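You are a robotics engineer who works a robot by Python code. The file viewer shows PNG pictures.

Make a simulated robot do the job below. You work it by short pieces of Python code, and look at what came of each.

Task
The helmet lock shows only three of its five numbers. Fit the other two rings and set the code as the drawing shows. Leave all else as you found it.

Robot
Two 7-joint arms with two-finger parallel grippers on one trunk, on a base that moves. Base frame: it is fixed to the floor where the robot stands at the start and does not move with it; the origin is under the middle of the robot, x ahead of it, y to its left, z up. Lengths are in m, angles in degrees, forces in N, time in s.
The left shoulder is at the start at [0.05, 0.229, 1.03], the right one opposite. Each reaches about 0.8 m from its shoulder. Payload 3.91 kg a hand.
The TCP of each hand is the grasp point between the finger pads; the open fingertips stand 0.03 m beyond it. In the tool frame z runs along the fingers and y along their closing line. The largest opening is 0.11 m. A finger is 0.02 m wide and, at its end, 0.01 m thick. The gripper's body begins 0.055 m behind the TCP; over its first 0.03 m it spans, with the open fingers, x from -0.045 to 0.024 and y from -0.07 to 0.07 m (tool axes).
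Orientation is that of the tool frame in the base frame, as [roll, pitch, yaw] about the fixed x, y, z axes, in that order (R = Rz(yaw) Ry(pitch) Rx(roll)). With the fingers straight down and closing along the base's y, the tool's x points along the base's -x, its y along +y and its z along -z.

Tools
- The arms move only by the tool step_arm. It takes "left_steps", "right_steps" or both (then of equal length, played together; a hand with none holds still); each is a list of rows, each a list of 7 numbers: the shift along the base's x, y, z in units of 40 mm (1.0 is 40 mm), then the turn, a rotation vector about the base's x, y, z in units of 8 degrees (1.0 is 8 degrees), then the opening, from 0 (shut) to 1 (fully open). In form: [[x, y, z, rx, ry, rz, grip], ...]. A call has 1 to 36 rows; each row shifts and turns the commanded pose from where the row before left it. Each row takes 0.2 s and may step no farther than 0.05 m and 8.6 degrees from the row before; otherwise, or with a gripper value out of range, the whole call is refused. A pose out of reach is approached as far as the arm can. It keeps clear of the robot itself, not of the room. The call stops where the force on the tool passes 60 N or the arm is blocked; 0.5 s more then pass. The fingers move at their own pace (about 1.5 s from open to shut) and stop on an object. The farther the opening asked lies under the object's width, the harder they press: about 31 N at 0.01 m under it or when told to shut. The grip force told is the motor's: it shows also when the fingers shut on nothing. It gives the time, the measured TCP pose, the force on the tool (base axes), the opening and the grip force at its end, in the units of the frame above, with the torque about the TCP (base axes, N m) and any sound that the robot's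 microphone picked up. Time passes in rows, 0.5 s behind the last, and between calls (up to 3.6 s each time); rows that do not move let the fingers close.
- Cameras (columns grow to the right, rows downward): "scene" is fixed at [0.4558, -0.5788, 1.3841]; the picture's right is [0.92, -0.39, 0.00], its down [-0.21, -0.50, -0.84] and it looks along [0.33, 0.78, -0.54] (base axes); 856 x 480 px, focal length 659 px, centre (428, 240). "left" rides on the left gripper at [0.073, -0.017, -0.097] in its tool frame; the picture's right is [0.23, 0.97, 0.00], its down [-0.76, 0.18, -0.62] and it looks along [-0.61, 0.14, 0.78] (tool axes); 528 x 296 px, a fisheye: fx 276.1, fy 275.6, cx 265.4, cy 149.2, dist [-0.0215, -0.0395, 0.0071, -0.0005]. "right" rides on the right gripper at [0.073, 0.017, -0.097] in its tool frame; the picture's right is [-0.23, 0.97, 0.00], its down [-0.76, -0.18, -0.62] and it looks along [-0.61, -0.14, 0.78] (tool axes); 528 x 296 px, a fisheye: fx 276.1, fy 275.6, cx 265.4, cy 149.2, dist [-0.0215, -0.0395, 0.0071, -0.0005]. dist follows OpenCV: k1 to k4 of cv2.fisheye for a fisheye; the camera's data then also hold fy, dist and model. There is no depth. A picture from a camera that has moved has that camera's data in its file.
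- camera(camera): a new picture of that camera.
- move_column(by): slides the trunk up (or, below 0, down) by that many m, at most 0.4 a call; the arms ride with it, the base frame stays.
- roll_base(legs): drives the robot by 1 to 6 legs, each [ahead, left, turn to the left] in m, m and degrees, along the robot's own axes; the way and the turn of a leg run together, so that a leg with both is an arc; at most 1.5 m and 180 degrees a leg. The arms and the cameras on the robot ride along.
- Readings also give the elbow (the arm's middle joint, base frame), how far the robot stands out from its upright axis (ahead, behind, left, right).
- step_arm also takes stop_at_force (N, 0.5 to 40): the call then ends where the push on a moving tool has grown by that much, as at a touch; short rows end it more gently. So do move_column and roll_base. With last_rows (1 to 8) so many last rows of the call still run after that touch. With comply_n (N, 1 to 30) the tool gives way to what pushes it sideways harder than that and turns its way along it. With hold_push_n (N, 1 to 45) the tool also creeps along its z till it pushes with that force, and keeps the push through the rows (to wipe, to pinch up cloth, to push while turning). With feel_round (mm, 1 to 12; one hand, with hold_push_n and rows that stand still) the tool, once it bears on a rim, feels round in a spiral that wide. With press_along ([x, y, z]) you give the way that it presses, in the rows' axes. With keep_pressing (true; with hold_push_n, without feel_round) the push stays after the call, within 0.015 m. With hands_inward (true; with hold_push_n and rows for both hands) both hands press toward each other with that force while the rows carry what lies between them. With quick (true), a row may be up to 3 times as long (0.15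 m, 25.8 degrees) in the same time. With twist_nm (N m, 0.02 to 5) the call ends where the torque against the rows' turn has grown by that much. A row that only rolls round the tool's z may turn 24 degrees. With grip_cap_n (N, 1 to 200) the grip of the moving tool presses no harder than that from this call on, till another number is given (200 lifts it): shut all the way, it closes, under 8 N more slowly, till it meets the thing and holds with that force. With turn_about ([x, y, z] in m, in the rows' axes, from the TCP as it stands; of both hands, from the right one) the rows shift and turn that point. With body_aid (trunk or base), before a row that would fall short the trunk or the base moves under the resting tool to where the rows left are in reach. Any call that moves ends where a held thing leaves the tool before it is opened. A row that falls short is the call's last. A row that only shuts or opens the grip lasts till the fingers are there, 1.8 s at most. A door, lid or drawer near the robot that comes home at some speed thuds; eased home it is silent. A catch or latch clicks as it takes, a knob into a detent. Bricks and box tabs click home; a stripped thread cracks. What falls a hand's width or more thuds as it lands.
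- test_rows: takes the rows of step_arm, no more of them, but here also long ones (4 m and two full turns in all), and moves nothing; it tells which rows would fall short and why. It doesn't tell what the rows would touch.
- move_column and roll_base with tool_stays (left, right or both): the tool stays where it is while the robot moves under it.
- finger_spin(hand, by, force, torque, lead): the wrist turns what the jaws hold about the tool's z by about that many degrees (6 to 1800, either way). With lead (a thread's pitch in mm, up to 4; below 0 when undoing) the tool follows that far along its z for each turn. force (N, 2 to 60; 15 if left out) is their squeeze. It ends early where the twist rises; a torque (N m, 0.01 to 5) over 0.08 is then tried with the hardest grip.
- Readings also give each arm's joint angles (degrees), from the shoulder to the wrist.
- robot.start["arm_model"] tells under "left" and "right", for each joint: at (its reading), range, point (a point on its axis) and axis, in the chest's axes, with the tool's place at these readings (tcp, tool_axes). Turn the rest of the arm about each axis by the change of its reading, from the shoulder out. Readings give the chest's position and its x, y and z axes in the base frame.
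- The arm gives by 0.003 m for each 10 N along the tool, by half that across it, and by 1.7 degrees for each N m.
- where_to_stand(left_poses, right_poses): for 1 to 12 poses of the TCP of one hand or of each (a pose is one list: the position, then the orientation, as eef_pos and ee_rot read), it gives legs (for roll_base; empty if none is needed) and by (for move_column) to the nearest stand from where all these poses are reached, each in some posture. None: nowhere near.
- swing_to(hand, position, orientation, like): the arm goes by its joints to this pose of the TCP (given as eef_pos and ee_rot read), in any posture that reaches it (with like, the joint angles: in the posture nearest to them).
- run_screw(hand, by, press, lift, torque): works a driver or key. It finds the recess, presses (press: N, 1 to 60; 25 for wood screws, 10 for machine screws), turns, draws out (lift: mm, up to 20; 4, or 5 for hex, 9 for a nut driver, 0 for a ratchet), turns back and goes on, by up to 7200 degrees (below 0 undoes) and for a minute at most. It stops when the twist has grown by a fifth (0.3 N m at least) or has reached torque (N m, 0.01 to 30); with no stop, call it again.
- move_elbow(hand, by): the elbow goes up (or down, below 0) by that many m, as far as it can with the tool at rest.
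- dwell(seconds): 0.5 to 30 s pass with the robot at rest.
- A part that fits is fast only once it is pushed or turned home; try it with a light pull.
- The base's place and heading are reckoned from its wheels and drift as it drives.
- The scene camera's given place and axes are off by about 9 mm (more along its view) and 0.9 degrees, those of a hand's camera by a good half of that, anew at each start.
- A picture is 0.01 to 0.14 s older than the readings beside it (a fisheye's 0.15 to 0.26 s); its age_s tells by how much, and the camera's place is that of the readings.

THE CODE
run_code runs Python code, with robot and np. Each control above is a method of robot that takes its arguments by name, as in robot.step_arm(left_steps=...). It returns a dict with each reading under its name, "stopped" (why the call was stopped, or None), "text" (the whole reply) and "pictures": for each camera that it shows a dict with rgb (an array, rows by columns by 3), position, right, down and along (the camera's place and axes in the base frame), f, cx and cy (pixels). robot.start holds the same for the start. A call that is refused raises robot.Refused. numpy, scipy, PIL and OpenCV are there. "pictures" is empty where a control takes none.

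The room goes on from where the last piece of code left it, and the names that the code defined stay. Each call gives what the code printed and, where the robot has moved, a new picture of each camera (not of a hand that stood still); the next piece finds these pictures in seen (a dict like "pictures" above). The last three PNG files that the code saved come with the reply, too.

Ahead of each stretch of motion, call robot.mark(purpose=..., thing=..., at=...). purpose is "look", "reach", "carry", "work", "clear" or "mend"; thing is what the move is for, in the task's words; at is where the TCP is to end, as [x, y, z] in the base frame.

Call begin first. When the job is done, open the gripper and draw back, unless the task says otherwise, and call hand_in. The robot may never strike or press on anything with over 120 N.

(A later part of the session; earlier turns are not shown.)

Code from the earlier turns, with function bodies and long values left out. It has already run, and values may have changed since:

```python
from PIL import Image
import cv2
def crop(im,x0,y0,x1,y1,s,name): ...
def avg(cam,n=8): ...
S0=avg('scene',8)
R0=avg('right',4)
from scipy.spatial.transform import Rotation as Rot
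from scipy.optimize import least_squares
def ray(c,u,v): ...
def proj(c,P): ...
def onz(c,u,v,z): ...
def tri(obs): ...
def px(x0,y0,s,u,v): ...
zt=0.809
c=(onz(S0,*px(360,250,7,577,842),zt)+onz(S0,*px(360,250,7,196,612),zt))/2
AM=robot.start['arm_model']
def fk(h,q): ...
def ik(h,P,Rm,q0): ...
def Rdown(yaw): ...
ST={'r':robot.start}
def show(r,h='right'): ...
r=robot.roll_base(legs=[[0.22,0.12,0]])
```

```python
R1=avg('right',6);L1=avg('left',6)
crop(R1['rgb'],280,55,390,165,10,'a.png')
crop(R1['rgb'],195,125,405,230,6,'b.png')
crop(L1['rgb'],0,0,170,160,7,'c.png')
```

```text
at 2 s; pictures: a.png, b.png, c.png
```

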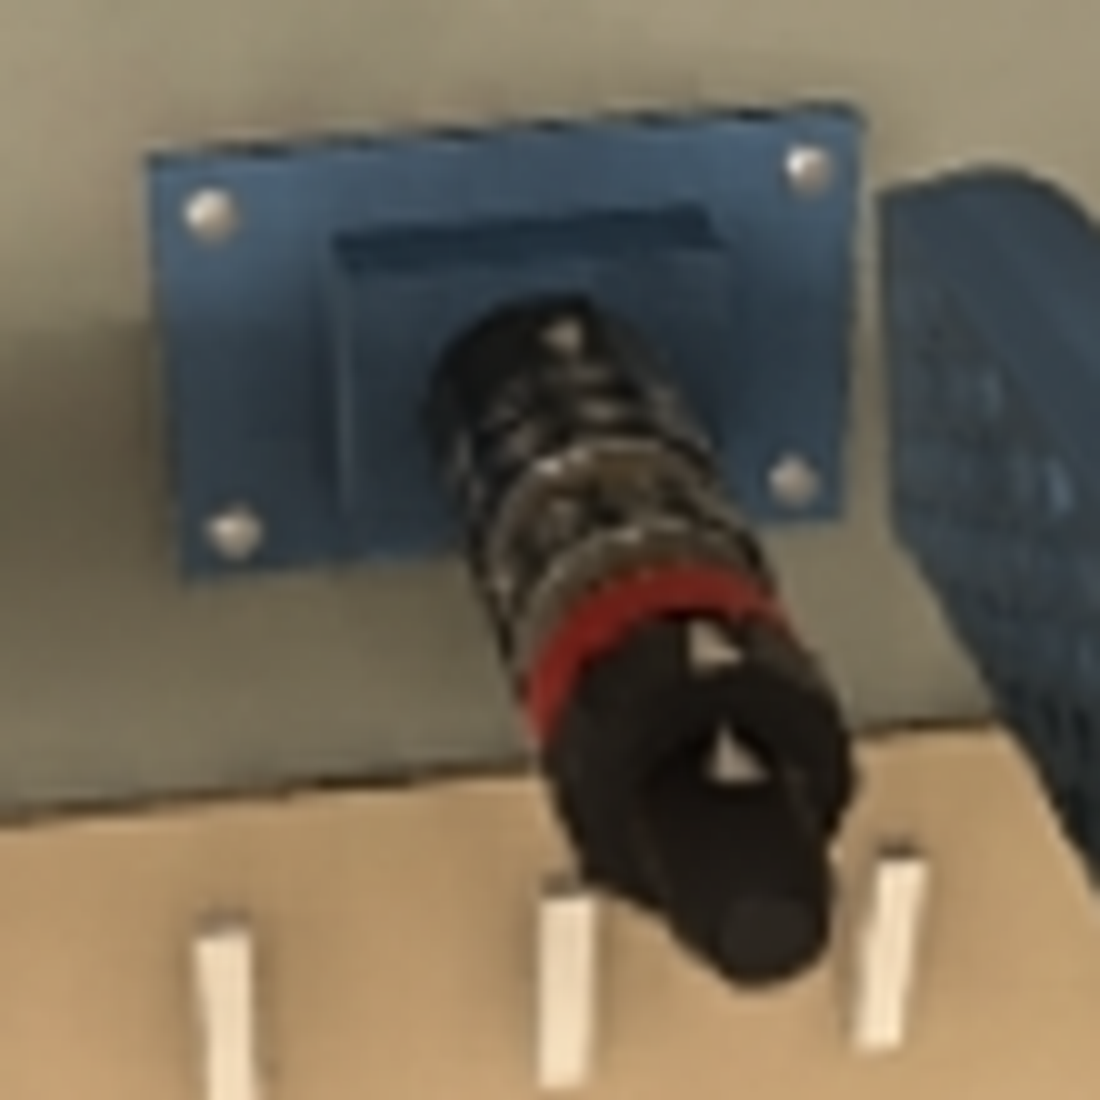

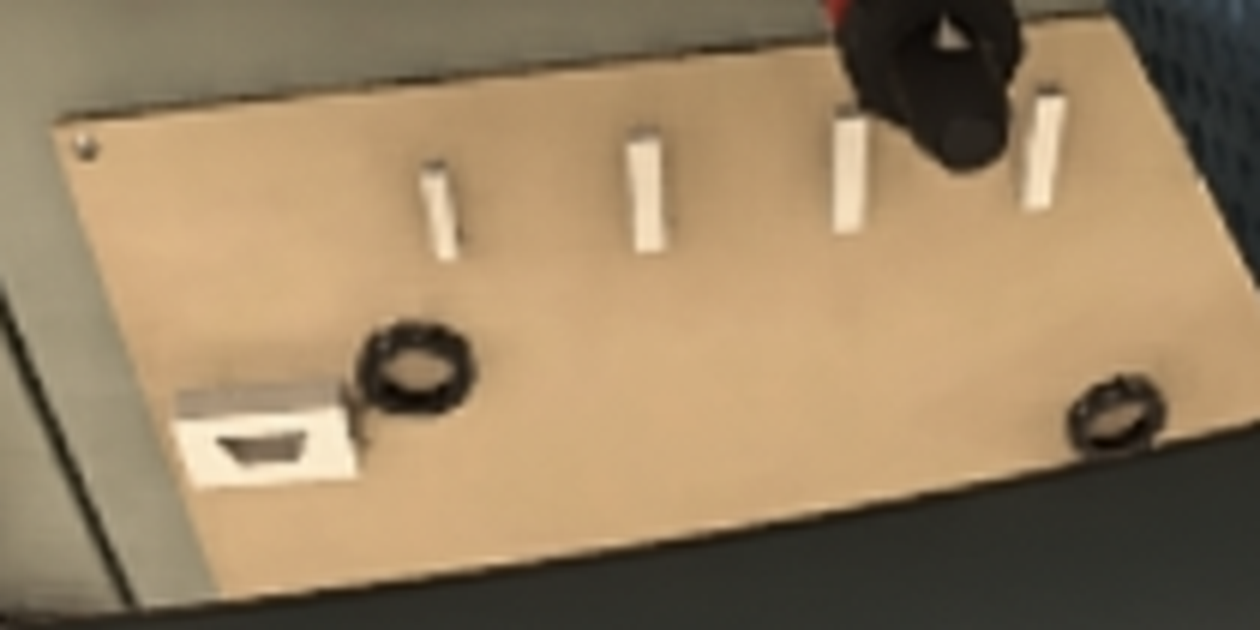

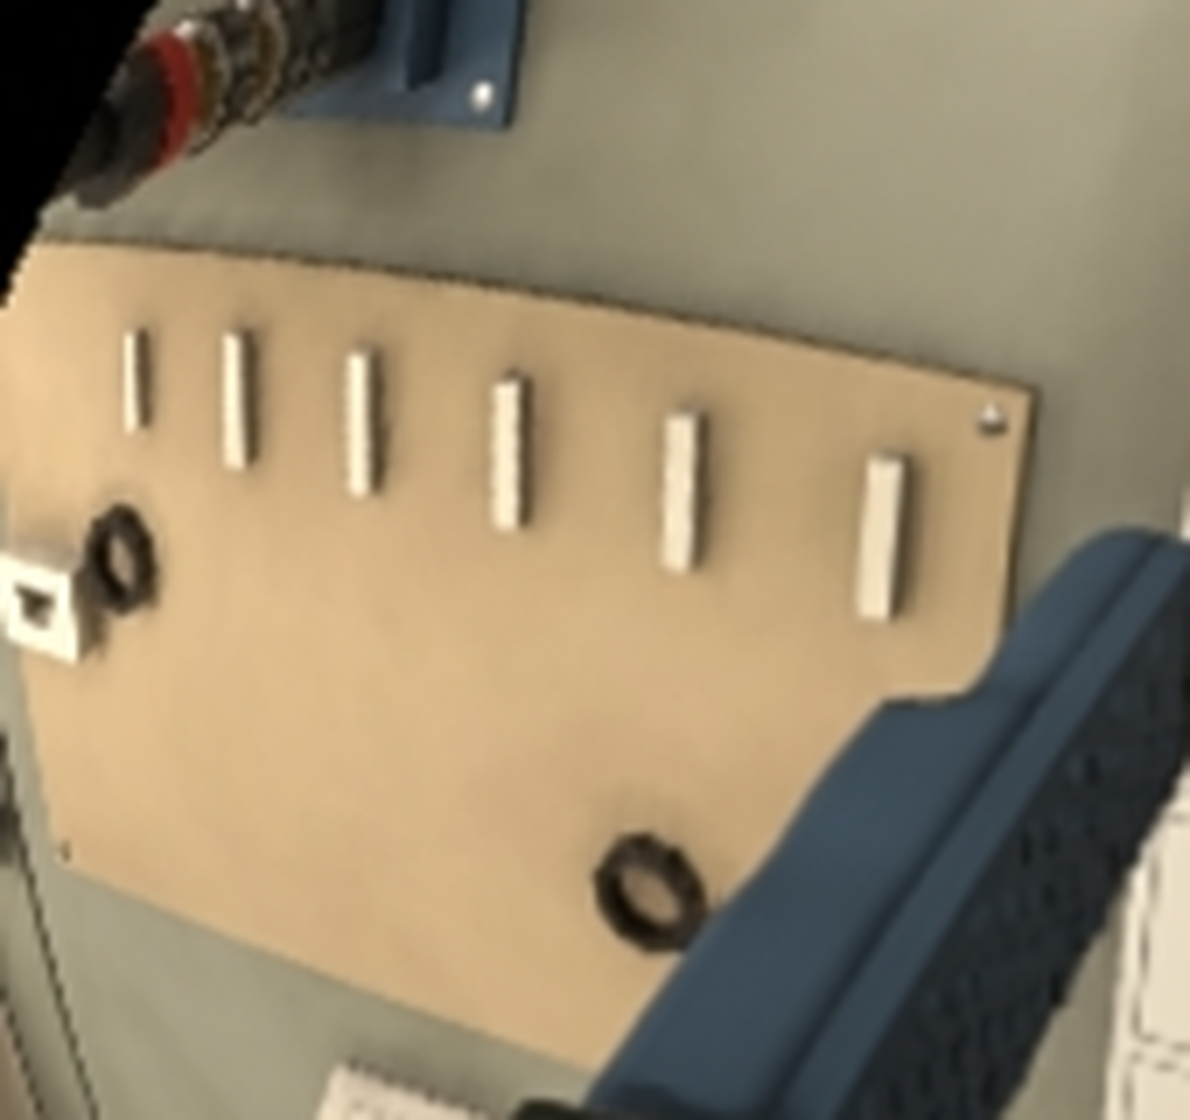

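```python
scr1={'fr':px(280,55,10,211,213),'br':px(280,55,10,234,530),'fl':px(280,55,10,808,167),'bl':px(280,55,10,792,479)}
print(tri([(R0,*px(330,130,6,321,284)),(R1,*scr1['fr'])]))
print(tri([(R0,*px(330,130,6,297,389)),(R1,*scr1['br'])]))
print(tri([(S0,*px(360,250,7,314,902)),(R1,*scr1['fr'])]))
print(tri([(L1,*px(0,0,7,483,94)),(R1,*scr1['bl'])]))
print('pintop',tri([(S0,*px(385,260,11,315,150)),(R1,*px(280,55,10,765,932))]))
for z in (0.805,0.81):
    P=np.array([onz(R1,*scr1[k],z) for k in scr1]);print(P,P.mean(0))
for z in (0.93,0.935,0.94): print(onz(R1,*px(280,55,10,765,932),z))
def pose(h='right',r=None):
    r=r or ST['r']
    return np.array(r[h+'_eef_pos'],float),Rot.from_euler('xyz',r[h+'_ee_rot'],degrees=True).as_matrix()
def Rtilt(yaw,tilt): return Rot.from_euler('z',yaw,degrees=True).as_matrix()@Rot.from_euler('y',-tilt,degrees=True).as_matrix()@Rdown(0)
print(Rtilt(0,35))
```

```text
(array([ 0.6663, -0.0369,  0.8066]), [array([ 0.2021, -0.1811]), array([-0.2935,  0.2876])])
(array([ 0.7143, -0.0415,  0.8062]), [array([ 0.1543, -0.1546]), array([-0.2297,  0.2394])])
(array([ 0.6556, -0.0374,  0.8222]), [array([ 2.1005, -1.5979]), array([-0.7416, -2.4242])])
(array([0.7286, 0.042 , 0.7942]), [array([-0.0687,  0.1153]), array([ 0.0173, -0.1216])])
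pintop (array([ 0.6804, -0.003 ,  0.9463]), [array([ 0.7198, -1.0818]), array([-0.6857, -1.5463])])
[[ 0.6668 -0.0364  0.805 ]
 [ 0.7148 -0.0411  0.805 ]
 [ 0.6743  0.0443  0.805 ]
 [ 0.7222  0.0391  0.805 ]] [0.6945 0.0015 0.805 ]
[[ 0.6645 -0.0366  0.81  ]
 [ 0.7118 -0.0412  0.81  ]
 [ 0.6719  0.0429  0.81  ]
 [ 0.7191  0.0378  0.81  ]] [0.6918 0.0007 0.81  ]
[0.6963 0.0016 0.93  ]
[0.692  0.0003 0.935 ]
[ 0.6877 -0.0009  0.94  ]
[[-0.8192  0.      0.5736]
 [ 0.      1.      0.    ]
 [-0.5736  0.     -0.8192]]
at 2 s; pictures: none, as the robot has not moved
```

```python
from scipy.spatial.transform import Slerp
def mkrows(p0,R0_,g0,wps,v=0.032,w=6.5,acc=0.012,blend=0.025,vend=None,hold=0):
    """wps: list of (pos,R or None,grip or None). rounded corners, eased ends."""
    Ps=[np.array(p0,float)];Rs=[R0_];Gs=[g0]
    for p,R,g in wps:
        Ps.append(np.array(p,float));Rs.append(Rs[-1] if R is None else R);Gs.append(Gs[-1] if g is None else g)
    X=np.array([np.r_[p,Rot.from_matrix(R@R0_.T).as_rotvec()*(v/np.radians(w))] for p,R in zip(Ps,Rs)])
    X=np.c_[X,Gs]
    def ln(d): return max(np.linalg.norm(d[:3]),np.linalg.norm(d[3:6]))
    pts=[X[0]]
    for i in range(1,len(X)-1):
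        a=X[i-1]-X[i];b=X[i+1]-X[i]
        A=X[i]+a*min(0.45,blend/max(ln(a),1e-9));B=X[i]+b*min(0.45,blend/max(ln(b),1e-9))
        for t in np.linspace(0,1,12): pts.append((1-t)**2*A+2*t*(1-t)*X[i]+t*t*B)
    pts.append(X[-1]);pts=np.array(pts)
    s=np.r_[0,np.cumsum([ln(d)+1e-9 for d in np.diff(pts,axis=0)])];L=s[-1]
    n=1
    while True:
        st=np.minimum(np.minimum((np.arange(n)+.7)*acc,(n-np.arange(n)-.3)*(vend or acc)),v)
        if st.sum()>=L: break
        n+=1
    ss=np.cumsum(st*L/st.sum())
    Y=np.array([np.interp(ss,s,pts[:,j]) for j in range(7)]).T
    rows=[];pp=X[0,:3];Rp=Rot.identity()
    for y in Y:
        Rn=Rot.from_rotvec(y[3:6]/(v/np.radians(w)))
        rows.append([*((y[:3]-pp)/0.04),*(np.degrees((Rn*Rp.inv()).as_rotvec())/8),float(np.clip(y[6],0,1))]);pp=y[:3];Rp=Rn
    rows+= [[0,0,0,0,0,0,rows[-1][6]]]*hold
    return [[float(x) for x in r_] for r_ in rows]
G={'right':1.0,'left':1.0}
def go(wps,h='right',test=False,v=0.032,w=6.5,acc=0.012,blend=0.025,vend=None,hold=0,start=None,**kw):
    p,R=start or pose(h)
    rows=mkrows(p,R,G[h],wps,v,w,acc,blend,vend,hold)
    if test:
        print(len(rows),robot.test_rows(**{h+'_steps':rows})['text']);return
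    r=robot.step_arm(**{h+'_steps':rows},**kw);G[h]=rows[-1][6];show(r,h);return r
Rl=Rtilt(-5,40)
wp=[([0.622,0.006,0.968],Rl,None),([0.678,0.001,0.902],None,None)]
go(wp,test=True)
```

```text
11 every row is in reach
at 2 s; pictures: scene
```

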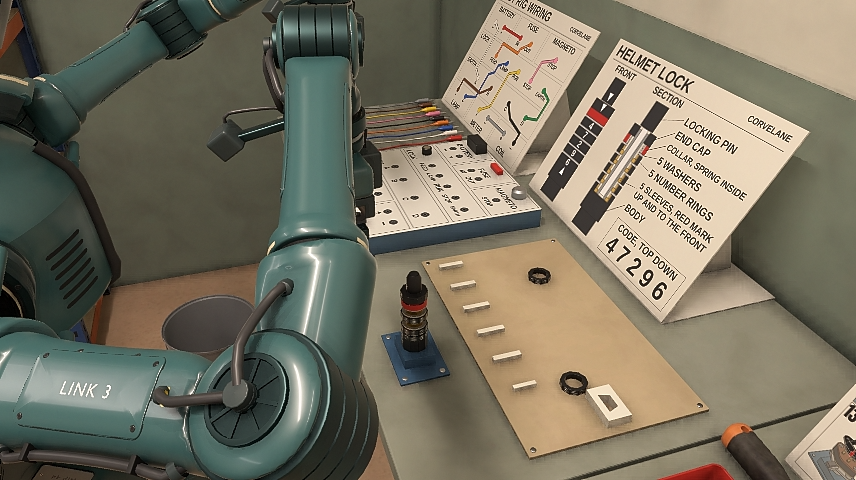

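```python
robot.mark(purpose='look',thing='helmet lock',at=[0.678,0.001,0.902])
r=go(wp)
R2=avg('right',8)
def view(c,P,half=0.04,n=900,up=(0,0,1),name=None,gain=1.0,gamma=1.0,aspect=1.0):
    """virtual pinhole view centred on P"""
    P=np.asarray(P,float);a=P-c['position'];D=np.linalg.norm(a);a/=D
    rt=np.cross(a,up);rt/=np.linalg.norm(rt);dn=np.cross(a,rt)
    m=int(n*aspect)
    gu=np.linspace(-half*aspect,half*aspect,m);gv=np.linspace(-half,half,n);U,V=np.meshgrid(gu,gv)
    Q=P+U[...,None]*rt+V[...,None]*dn
    uv=proj(c,Q).astype(np.float32)
    im=cv2.remap(c['rgb'],uv[...,0],uv[...,1],cv2.INTER_CUBIC)
    im=(255*np.clip(im/255.*gain,0,1)**gamma).astype(np.uint8)
    vc=dict(position=c['position'],right=rt,down=dn,along=a,f=D*(n-1)/(2*half),cx=(m-1)/2,cy=(n-1)/2,rgb=im)
    if name: Image.fromarray(im).save(name)
    return vc
V2=view(R2,[0.693,0.001,0.875],0.05,1100,name='a.png',gamma=0.75)
```

```text
t 4.8 stop: None | pos [0.6785, 0.0019, 0.9014] rot [180.0, 39.9, 175.0] F [-0.2, 0.2, 0.0] M [0.02, -0.03, 0.0] open 0.11 gf 0.1
    right joints allow a turn about the tool's z of: [280.0, -110.0]
at 5 s; pictures: scene, right, a.png
```

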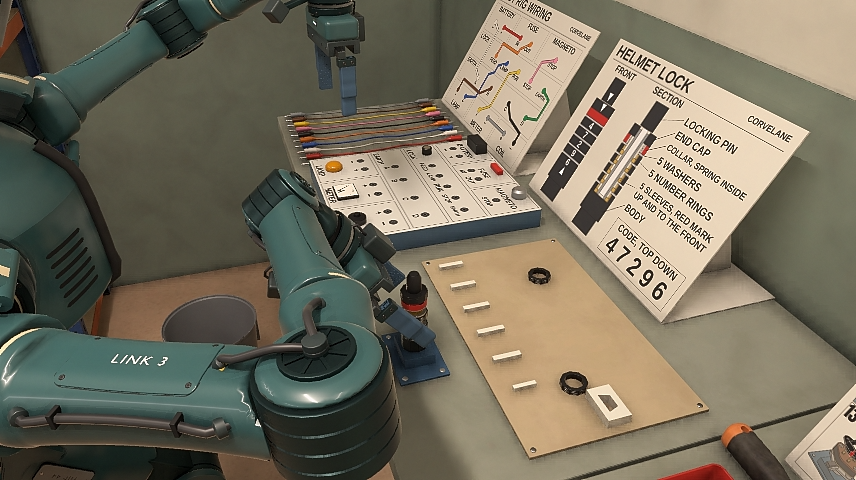

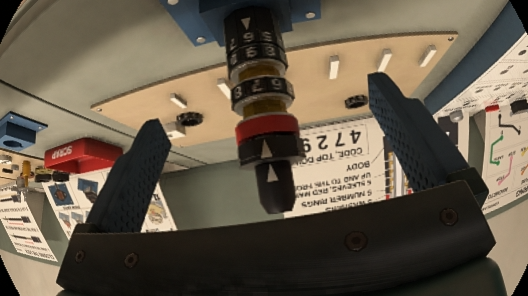

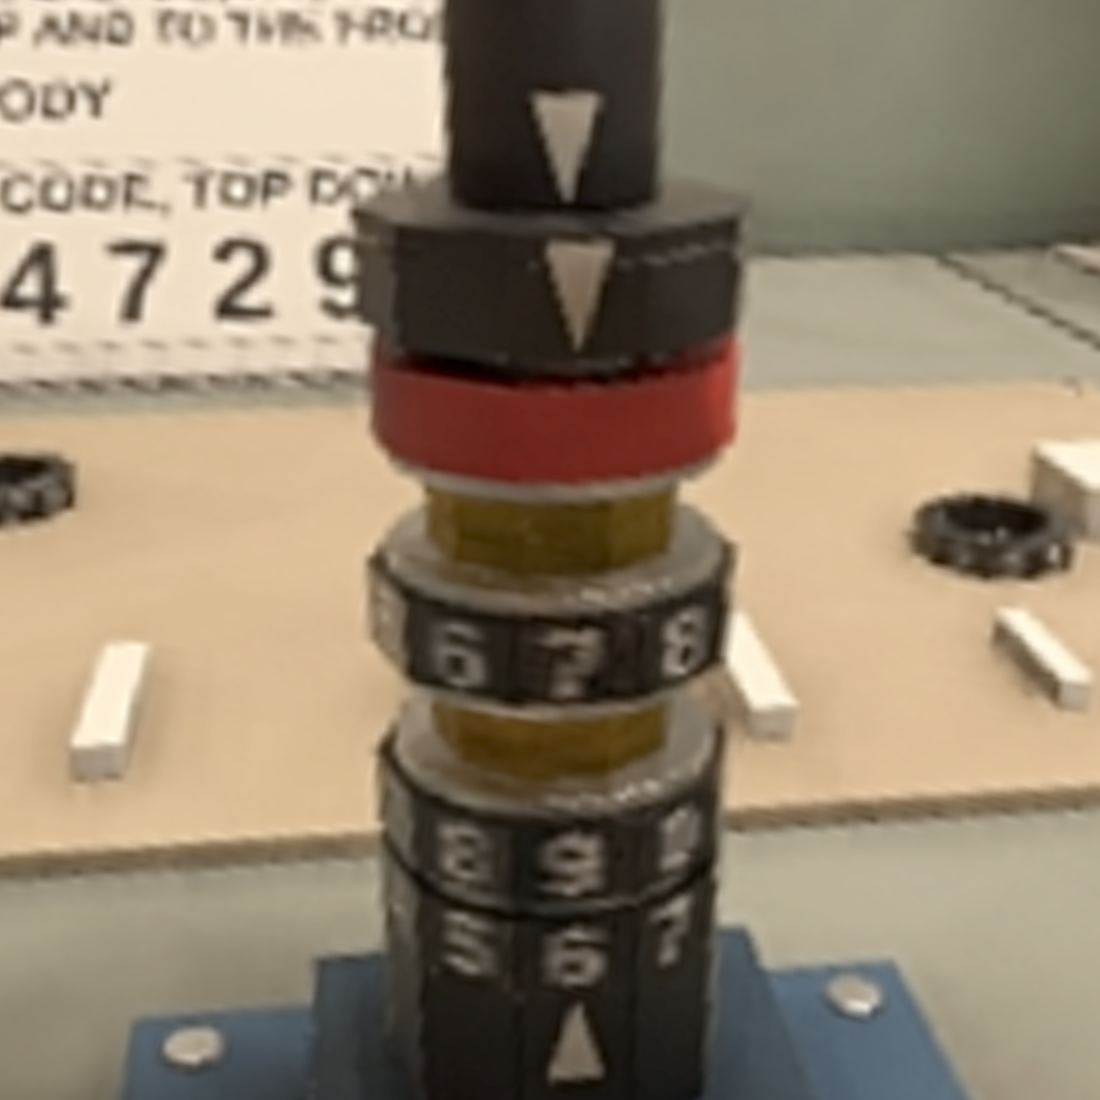

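```python
V2a=view(R2,[0.693,0.001,0.915],0.03,1100,name='a.png',gamma=0.55)
V2b=view(R2,[0.693,0.001,0.872],0.03,1100,name='b.png',gamma=0.65)
V1=view(R1,[0.693,0.001,0.89],0.05,1100,name='c.png',gamma=0.6)
```

```text
at 5 s; pictures: a.png, b.png, c.png
```

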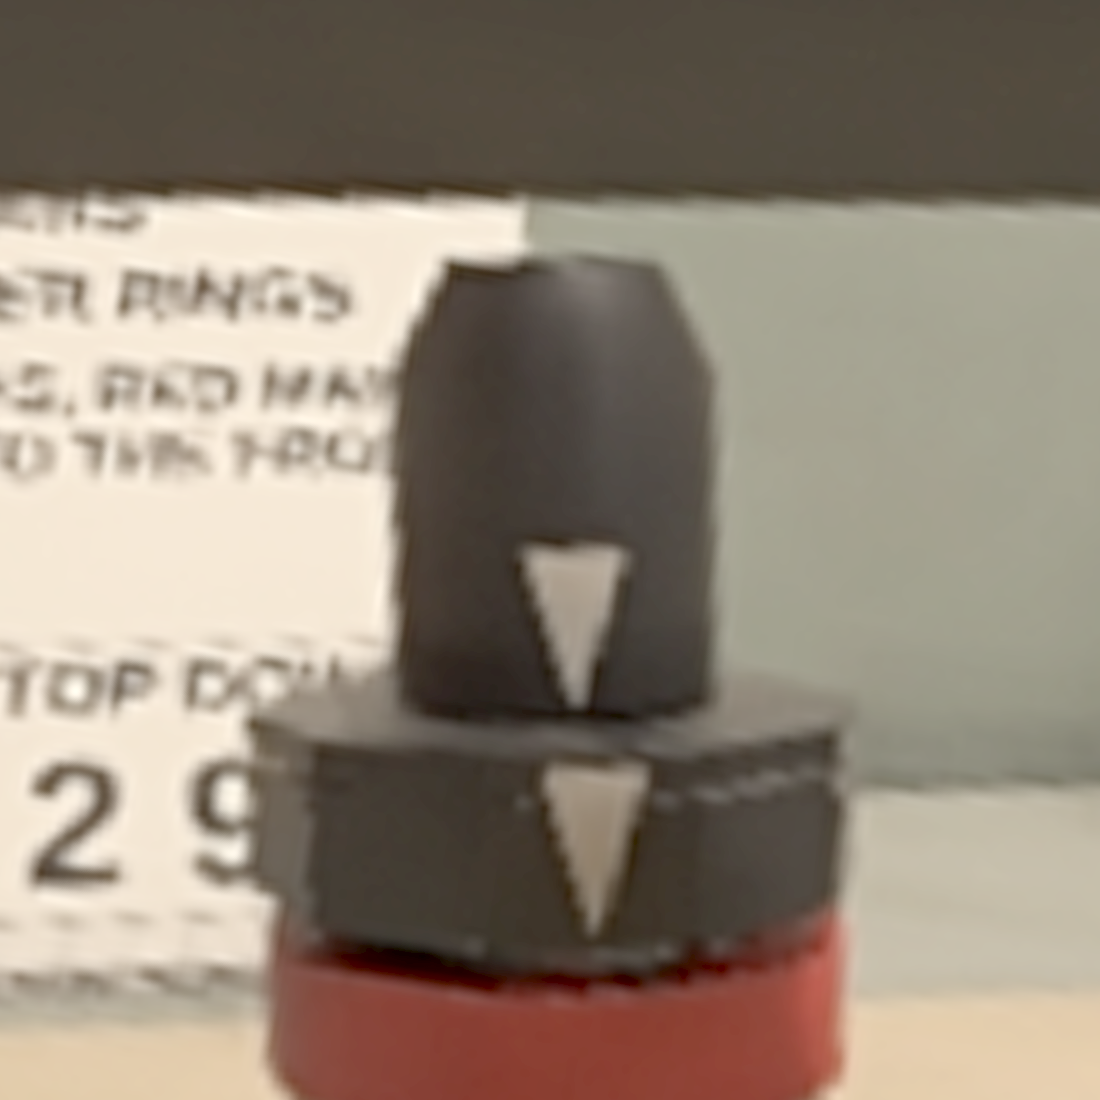

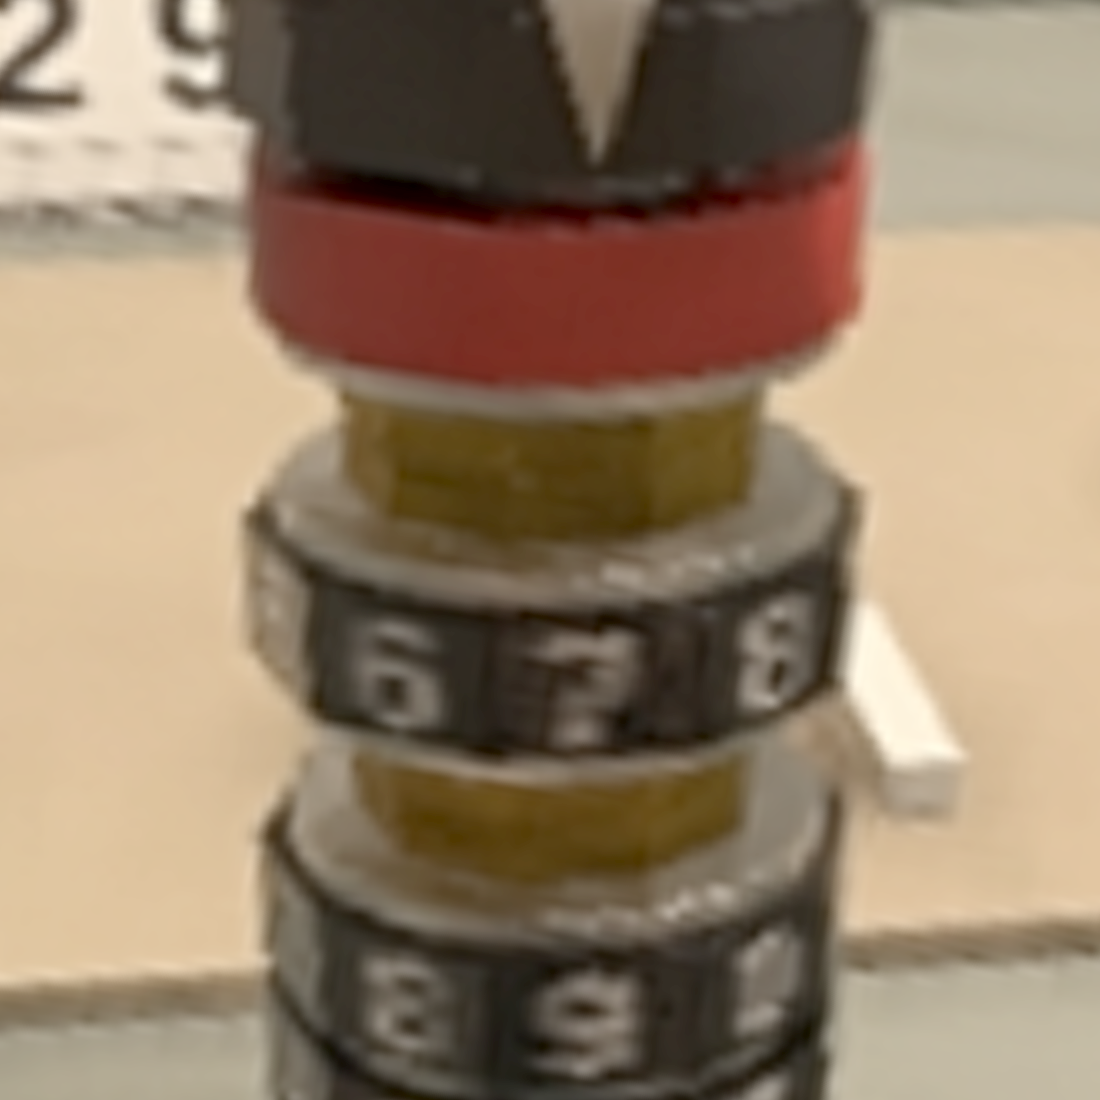

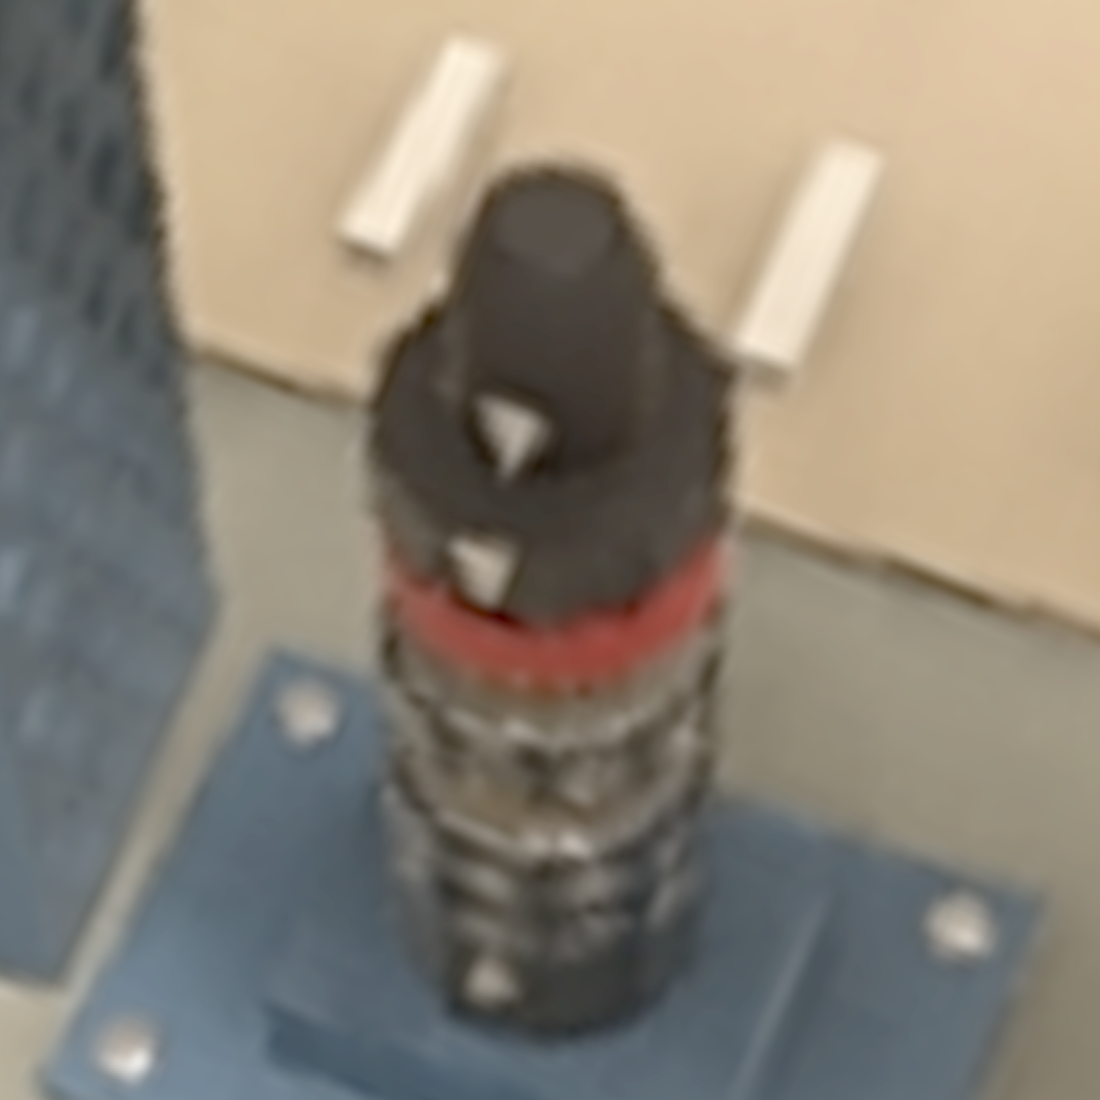

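```python
R2pose=pose()
YAW=-5.3
RD=Rdown(YAW)
robot.mark(purpose='reach',thing='locking pin',at=[0.693,0.001,0.972])
r=go([([0.693,0.001,0.972],RD,None)])
R3=avg('right',6);R3pose=pose()
r=robot.roll_base(legs=[[0.12,0.01,0]],tool_stays='right');show(r);print(r['robot x, y, heading'],r['right_joint angles'],r['chest position'])
R4=avg('right',6);R4pose=pose()
```

```text
t 7.2 stop: None | pos [0.6931, 0.0019, 0.9733] rot [179.8, 0.1, 175.0] F [0.6, 0.7, 0.3] M [0.01, 0.0, -0.03] open 0.11 gf 0.1
    right joints allow a turn about the tool's z of: [290.0, -60.0]
t 10.4 stop: None | pos [0.6917, 0.002, 0.9729] rot [179.8, 0.2, 175.0] F [0.6, 0.2, -0.2] M [-0.04, 0.01, 0.0] open 0.11 gf 0.1
[0.3357, 0.1301, 0.0] [104.5, 40.8, -80.0, 119.1, -70.8, 101.1, -93.7] [0.3365, 0.1295, 1.0326]
at 10 s; pictures: scene, right, left
```

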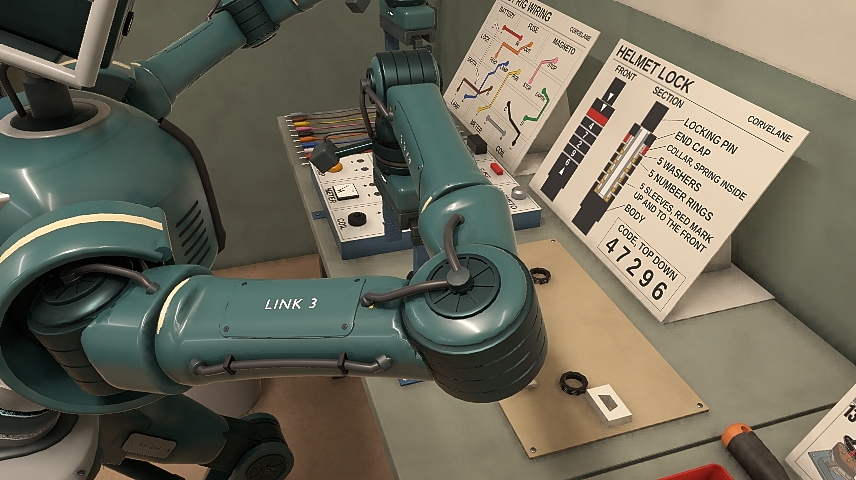

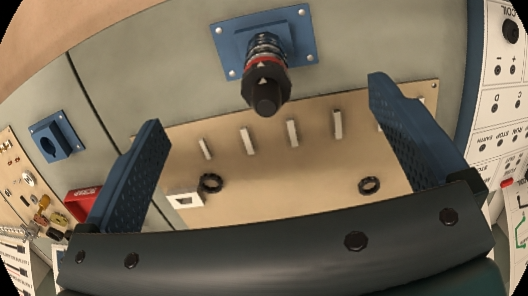

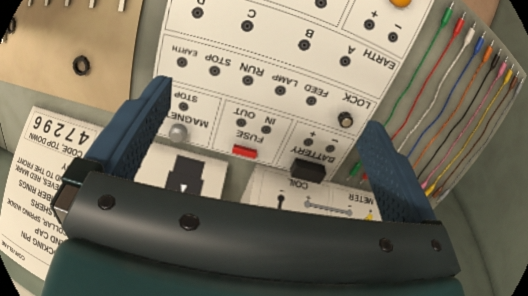

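```python
def ortho(c,ctr,z,hx,hy,ppm,name=None,gamma=1.0,gain=1.0):
    """top view: up = +x, left = +y ; ppm pixels per mm"""
    H_=int(2*hx*1000*ppm);W_=int(2*hy*1000*ppm)
    X=ctr[0]+hx-(np.arange(H_)+.5)/ppm/1000;Y=ctr[1]+hy-(np.arange(W_)+.5)/ppm/1000
    YY,XX=np.meshgrid(Y,X);Q=np.stack([XX,YY,np.full_like(XX,z)],-1)
    uv=proj(c,Q).astype(np.float32)
    im=cv2.remap(c['rgb'],uv[...,0],uv[...,1],cv2.INTER_CUBIC)
    im=(255*np.clip(im/255.*gain,0,1)**gamma).astype(np.uint8)
    if name: Image.fromarray(im).save(name)
    return dict(rgb=im,to3=lambda u,v:np.array([ctr[0]+hx-(v+.5)/ppm/1000,ctr[1]+hy-(u+.5)/ppm/1000,z]),
                to2=lambda P:np.stack([(ctr[1]+hy-np.asarray(P)[...,1])*1000*ppm-.5,(ctr[0]+hx-np.asarray(P)[...,0])*1000*ppm-.5],-1),c=c)
O={}
for k,c in [('1',R1),('2',R2),('3',R3)]:
    O[k]=ortho(c,[0.81,0.0],0.808,0.18,0.24,3,name='abc'[int(k)-1]+'.png')
print(R4['position'],R4pose[0],R4pose[1].T@(R4['position']-R4pose[0]),R2pose[1].T@(R2['position']-R2pose[0]))
```

```text
[0.6198 0.0248 1.0699] [0.6917 0.002  0.9729] [ 0.0733  0.0168 -0.0972] [ 0.0737  0.0172 -0.0962]
at 10 s; pictures: a.png, b.png, c.png
```

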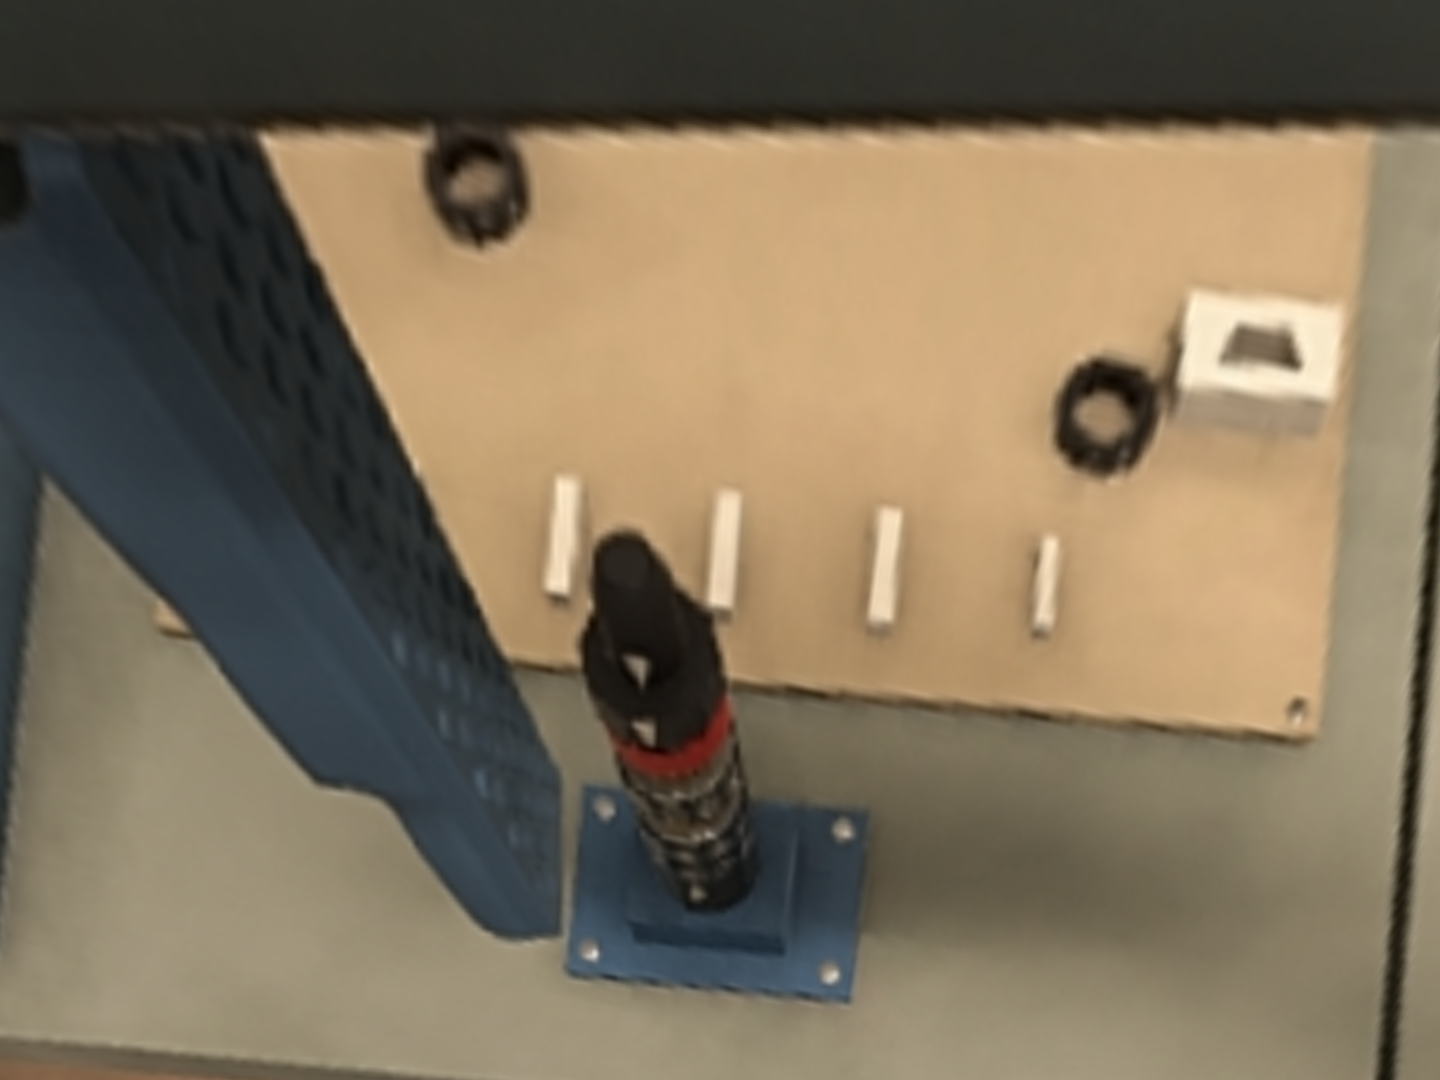

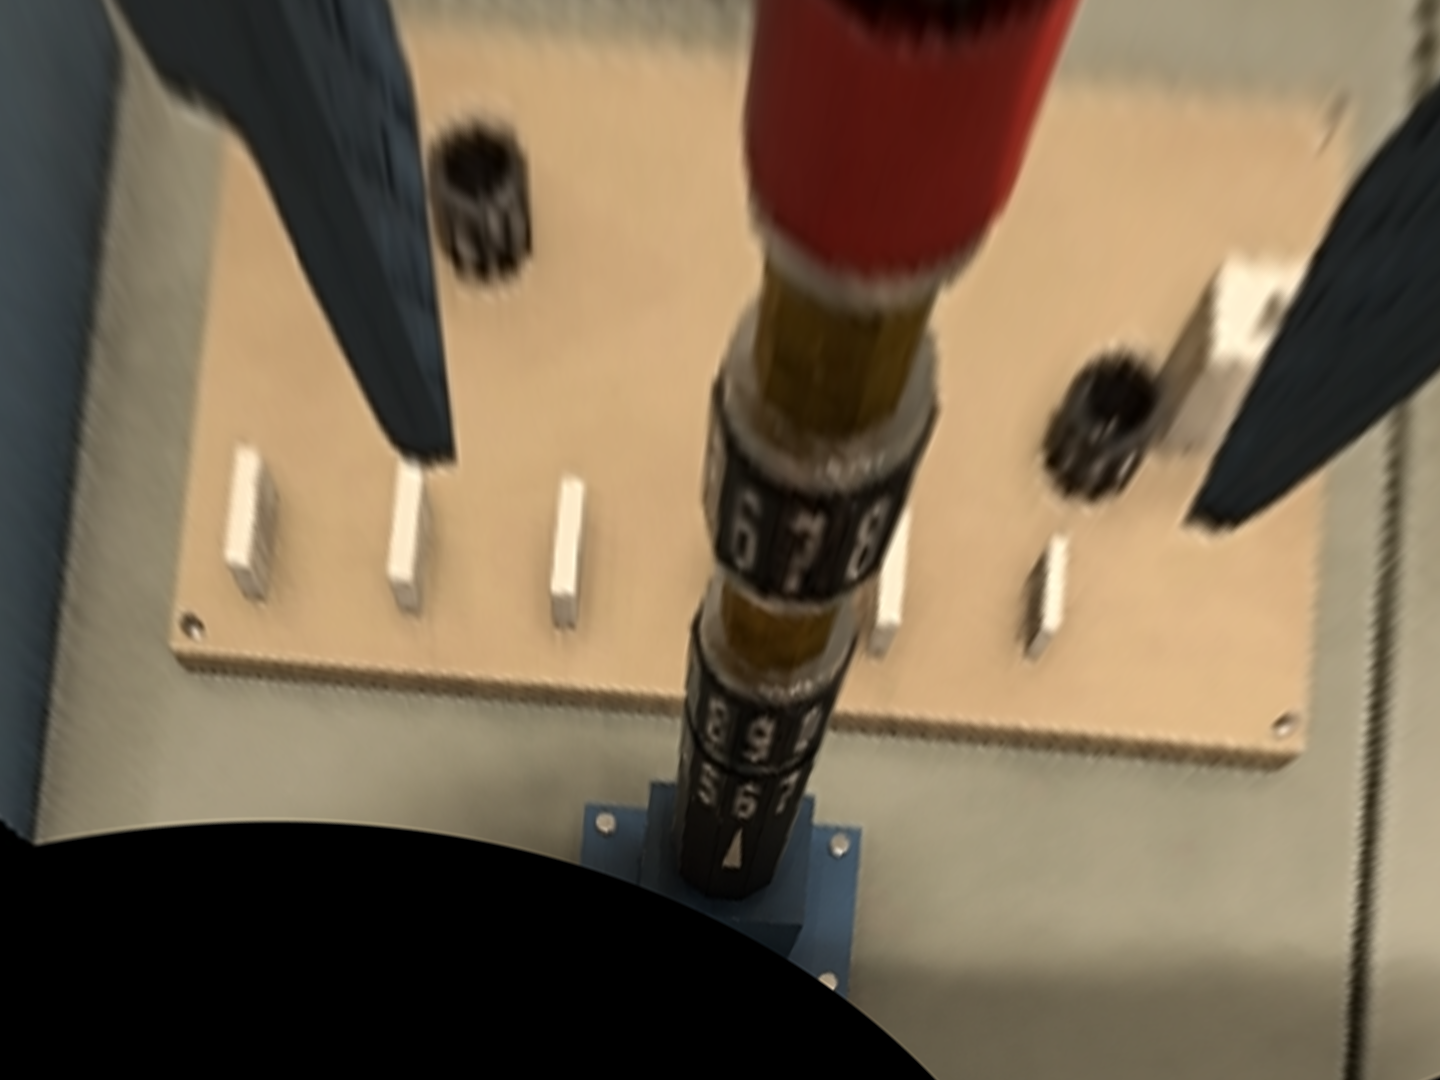

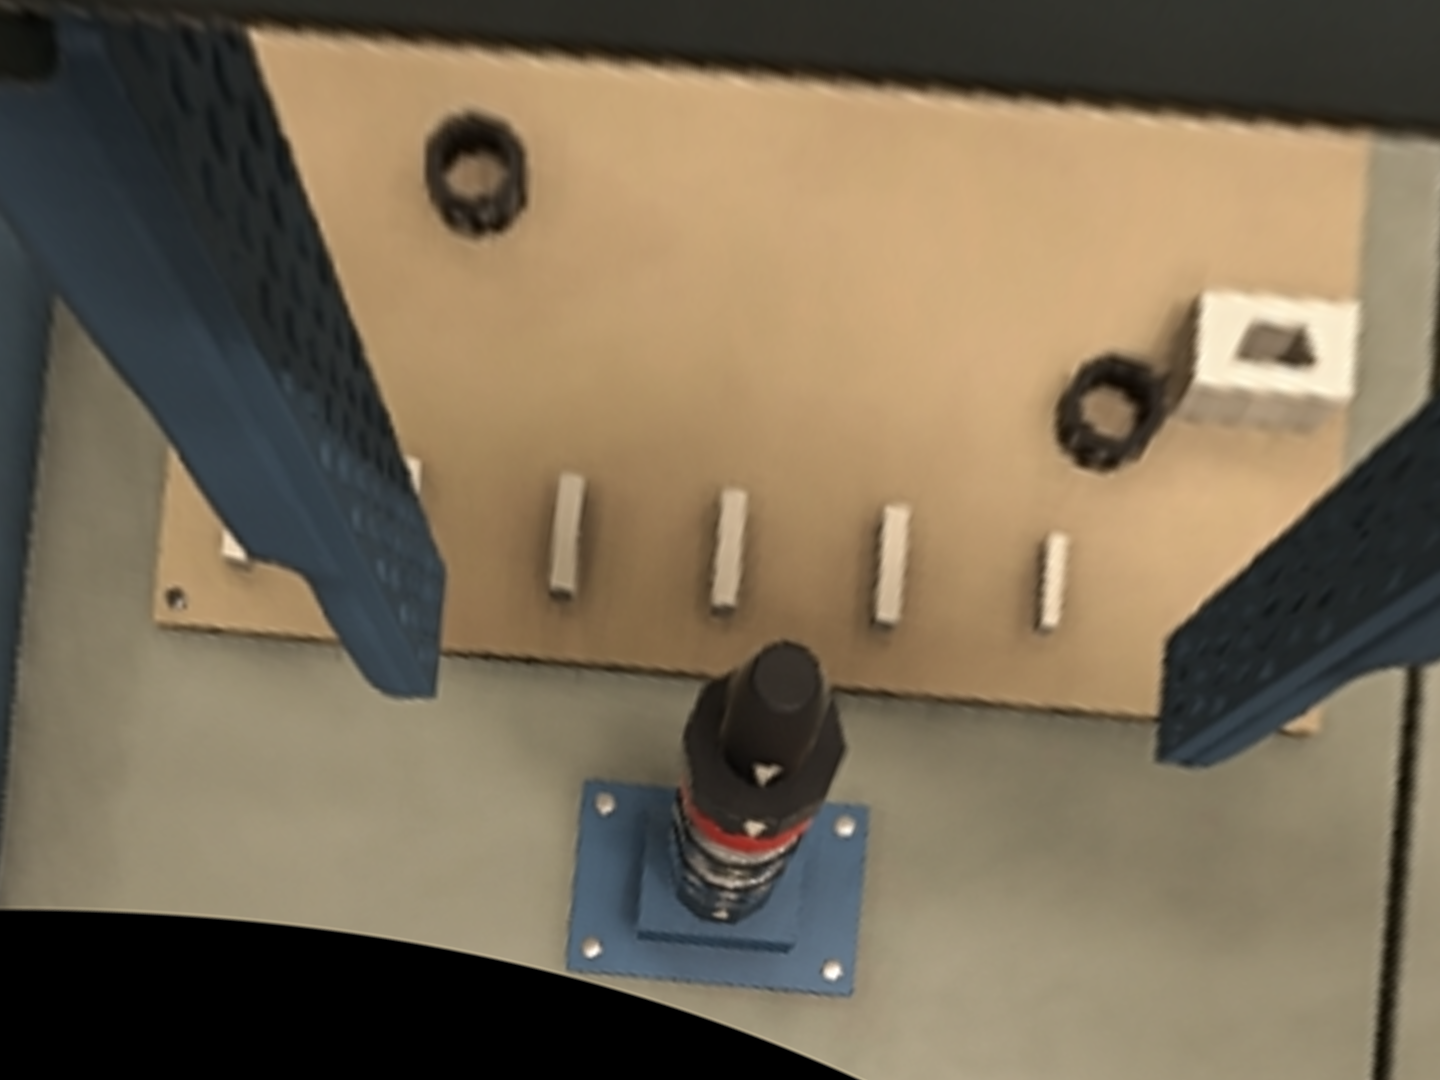

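```python
O['4']=ortho(R4,[0.81,0.0],0.808,0.18,0.24,3,name='a.png')
def o2(k,u,v): return proj(O[k]['c'],O[k]['to3'](u,v))
def v2(V,c,u,v): return proj(c,V['position']+ray(V,u,v)*0.1)
obs=[]
D={'1':dict(bl=(605,807),br=(843,829),fl=(590,951),fr=(829,973),mr=(1298,711),r3b=(569,477),r3f=(557,593),r4b=(729,491),r5b=(890,508),r5f=(880,624),r6b=(1050,537),r6f=(1042,627),k1=(1190,290),k2=(1343,303),k3=(1334,401),k4=(1177,387)),
   '2':dict(bl=(605,823),br=(840,844),fr=(827,982),ml=(193,626),mr=(1286,724),r3b=(573,478),r3f=(564,594),r6b=(1061,536),r6f=(1050,633)),
   '3':dict(bl=(605,803),br=(845,826),fl=(592,947),fr=(832,970),ml=(177,599),r3b=(573,474),r3f=(562,591),r4b=(735,489),r4f=(724,605),r5b=(898,505),r5f=(887,621),r6b=(1057,534),r6f=(1048,623),k1=(1200,290),k2=(1361,302),k3=(1354,402),k4=(1194,388),pa=(766,771),ca=(755,827),ba=(722,914),pt=(785,676))}
D['3'].pop('r4f')
for k in D:
    for n,(u,v) in D[k].items(): obs.append((k,n,o2(k,u,v)))
obs+=[('2','pa',v2(V2a,R2,576,601)),('2','ca',v2(V2a,R2,596,825)),('2','ba',v2(V2,R2,577,1055)),('2','pt',v2(V2a,R2,555,262)),
      ('1','pa',v2(V1,R1,512,432)),('1','ca',v2(V1,R1,484,565)),('1','ba',v2(V1,R1,488,982)),('1','pt',v2(V1,R1,555,228))]
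fing=[(o2('3',445,570),(-1,1)),(o2('3',435,697),(1,1)),(o2('3',1168,638),(-1,-1)),(o2('3',1158,760),(1,-1))]
def camR(c): return np.array([c['right'],c['down'],c['along']]).T
MR=Rdown(0).T@camR(R0); 
p_,R_=pose('right',robot.start); print(R_.T@camR(R0),R_.T@(R0['position']-p_))
for c,(p_,R_) in [(R2,R2pose),(R3,R3pose),(R4,R4pose)]: print(Rot.from_matrix(R_.T@camR(c)@MR.T).as_rotvec()*57.3,R_.T@(c['position']-p_))
print(fing)
Image.fromarray(R4['rgb']).resize((528*3,296*3),Image.LANCZOS).save('b.png')
```

```text
[[-0.2275 -0.7607 -0.608 ]
 [ 0.9737 -0.1776 -0.1421]
 [ 0.0001 -0.6244  0.7812]] [ 0.0733  0.0167 -0.0995]
[-0.102   0.1154 -0.0719] [ 0.0737  0.0172 -0.0962]
[-0.1309  0.0416 -0.0098] [ 0.0726  0.0158 -0.0964]
[-0.0054  0.0993  0.0601] [ 0.0733  0.0168 -0.0972]
[(array([368.793 , 107.2095]), (-1, 1)), (array([367.0753,  73.933 ]), (1, 1)), (array([170.9918, 144.7796]), (-1, -1)), (array([157.1944, 118.2071]), (1, -1))]
at 10 s; pictures: a.png, b.png
```

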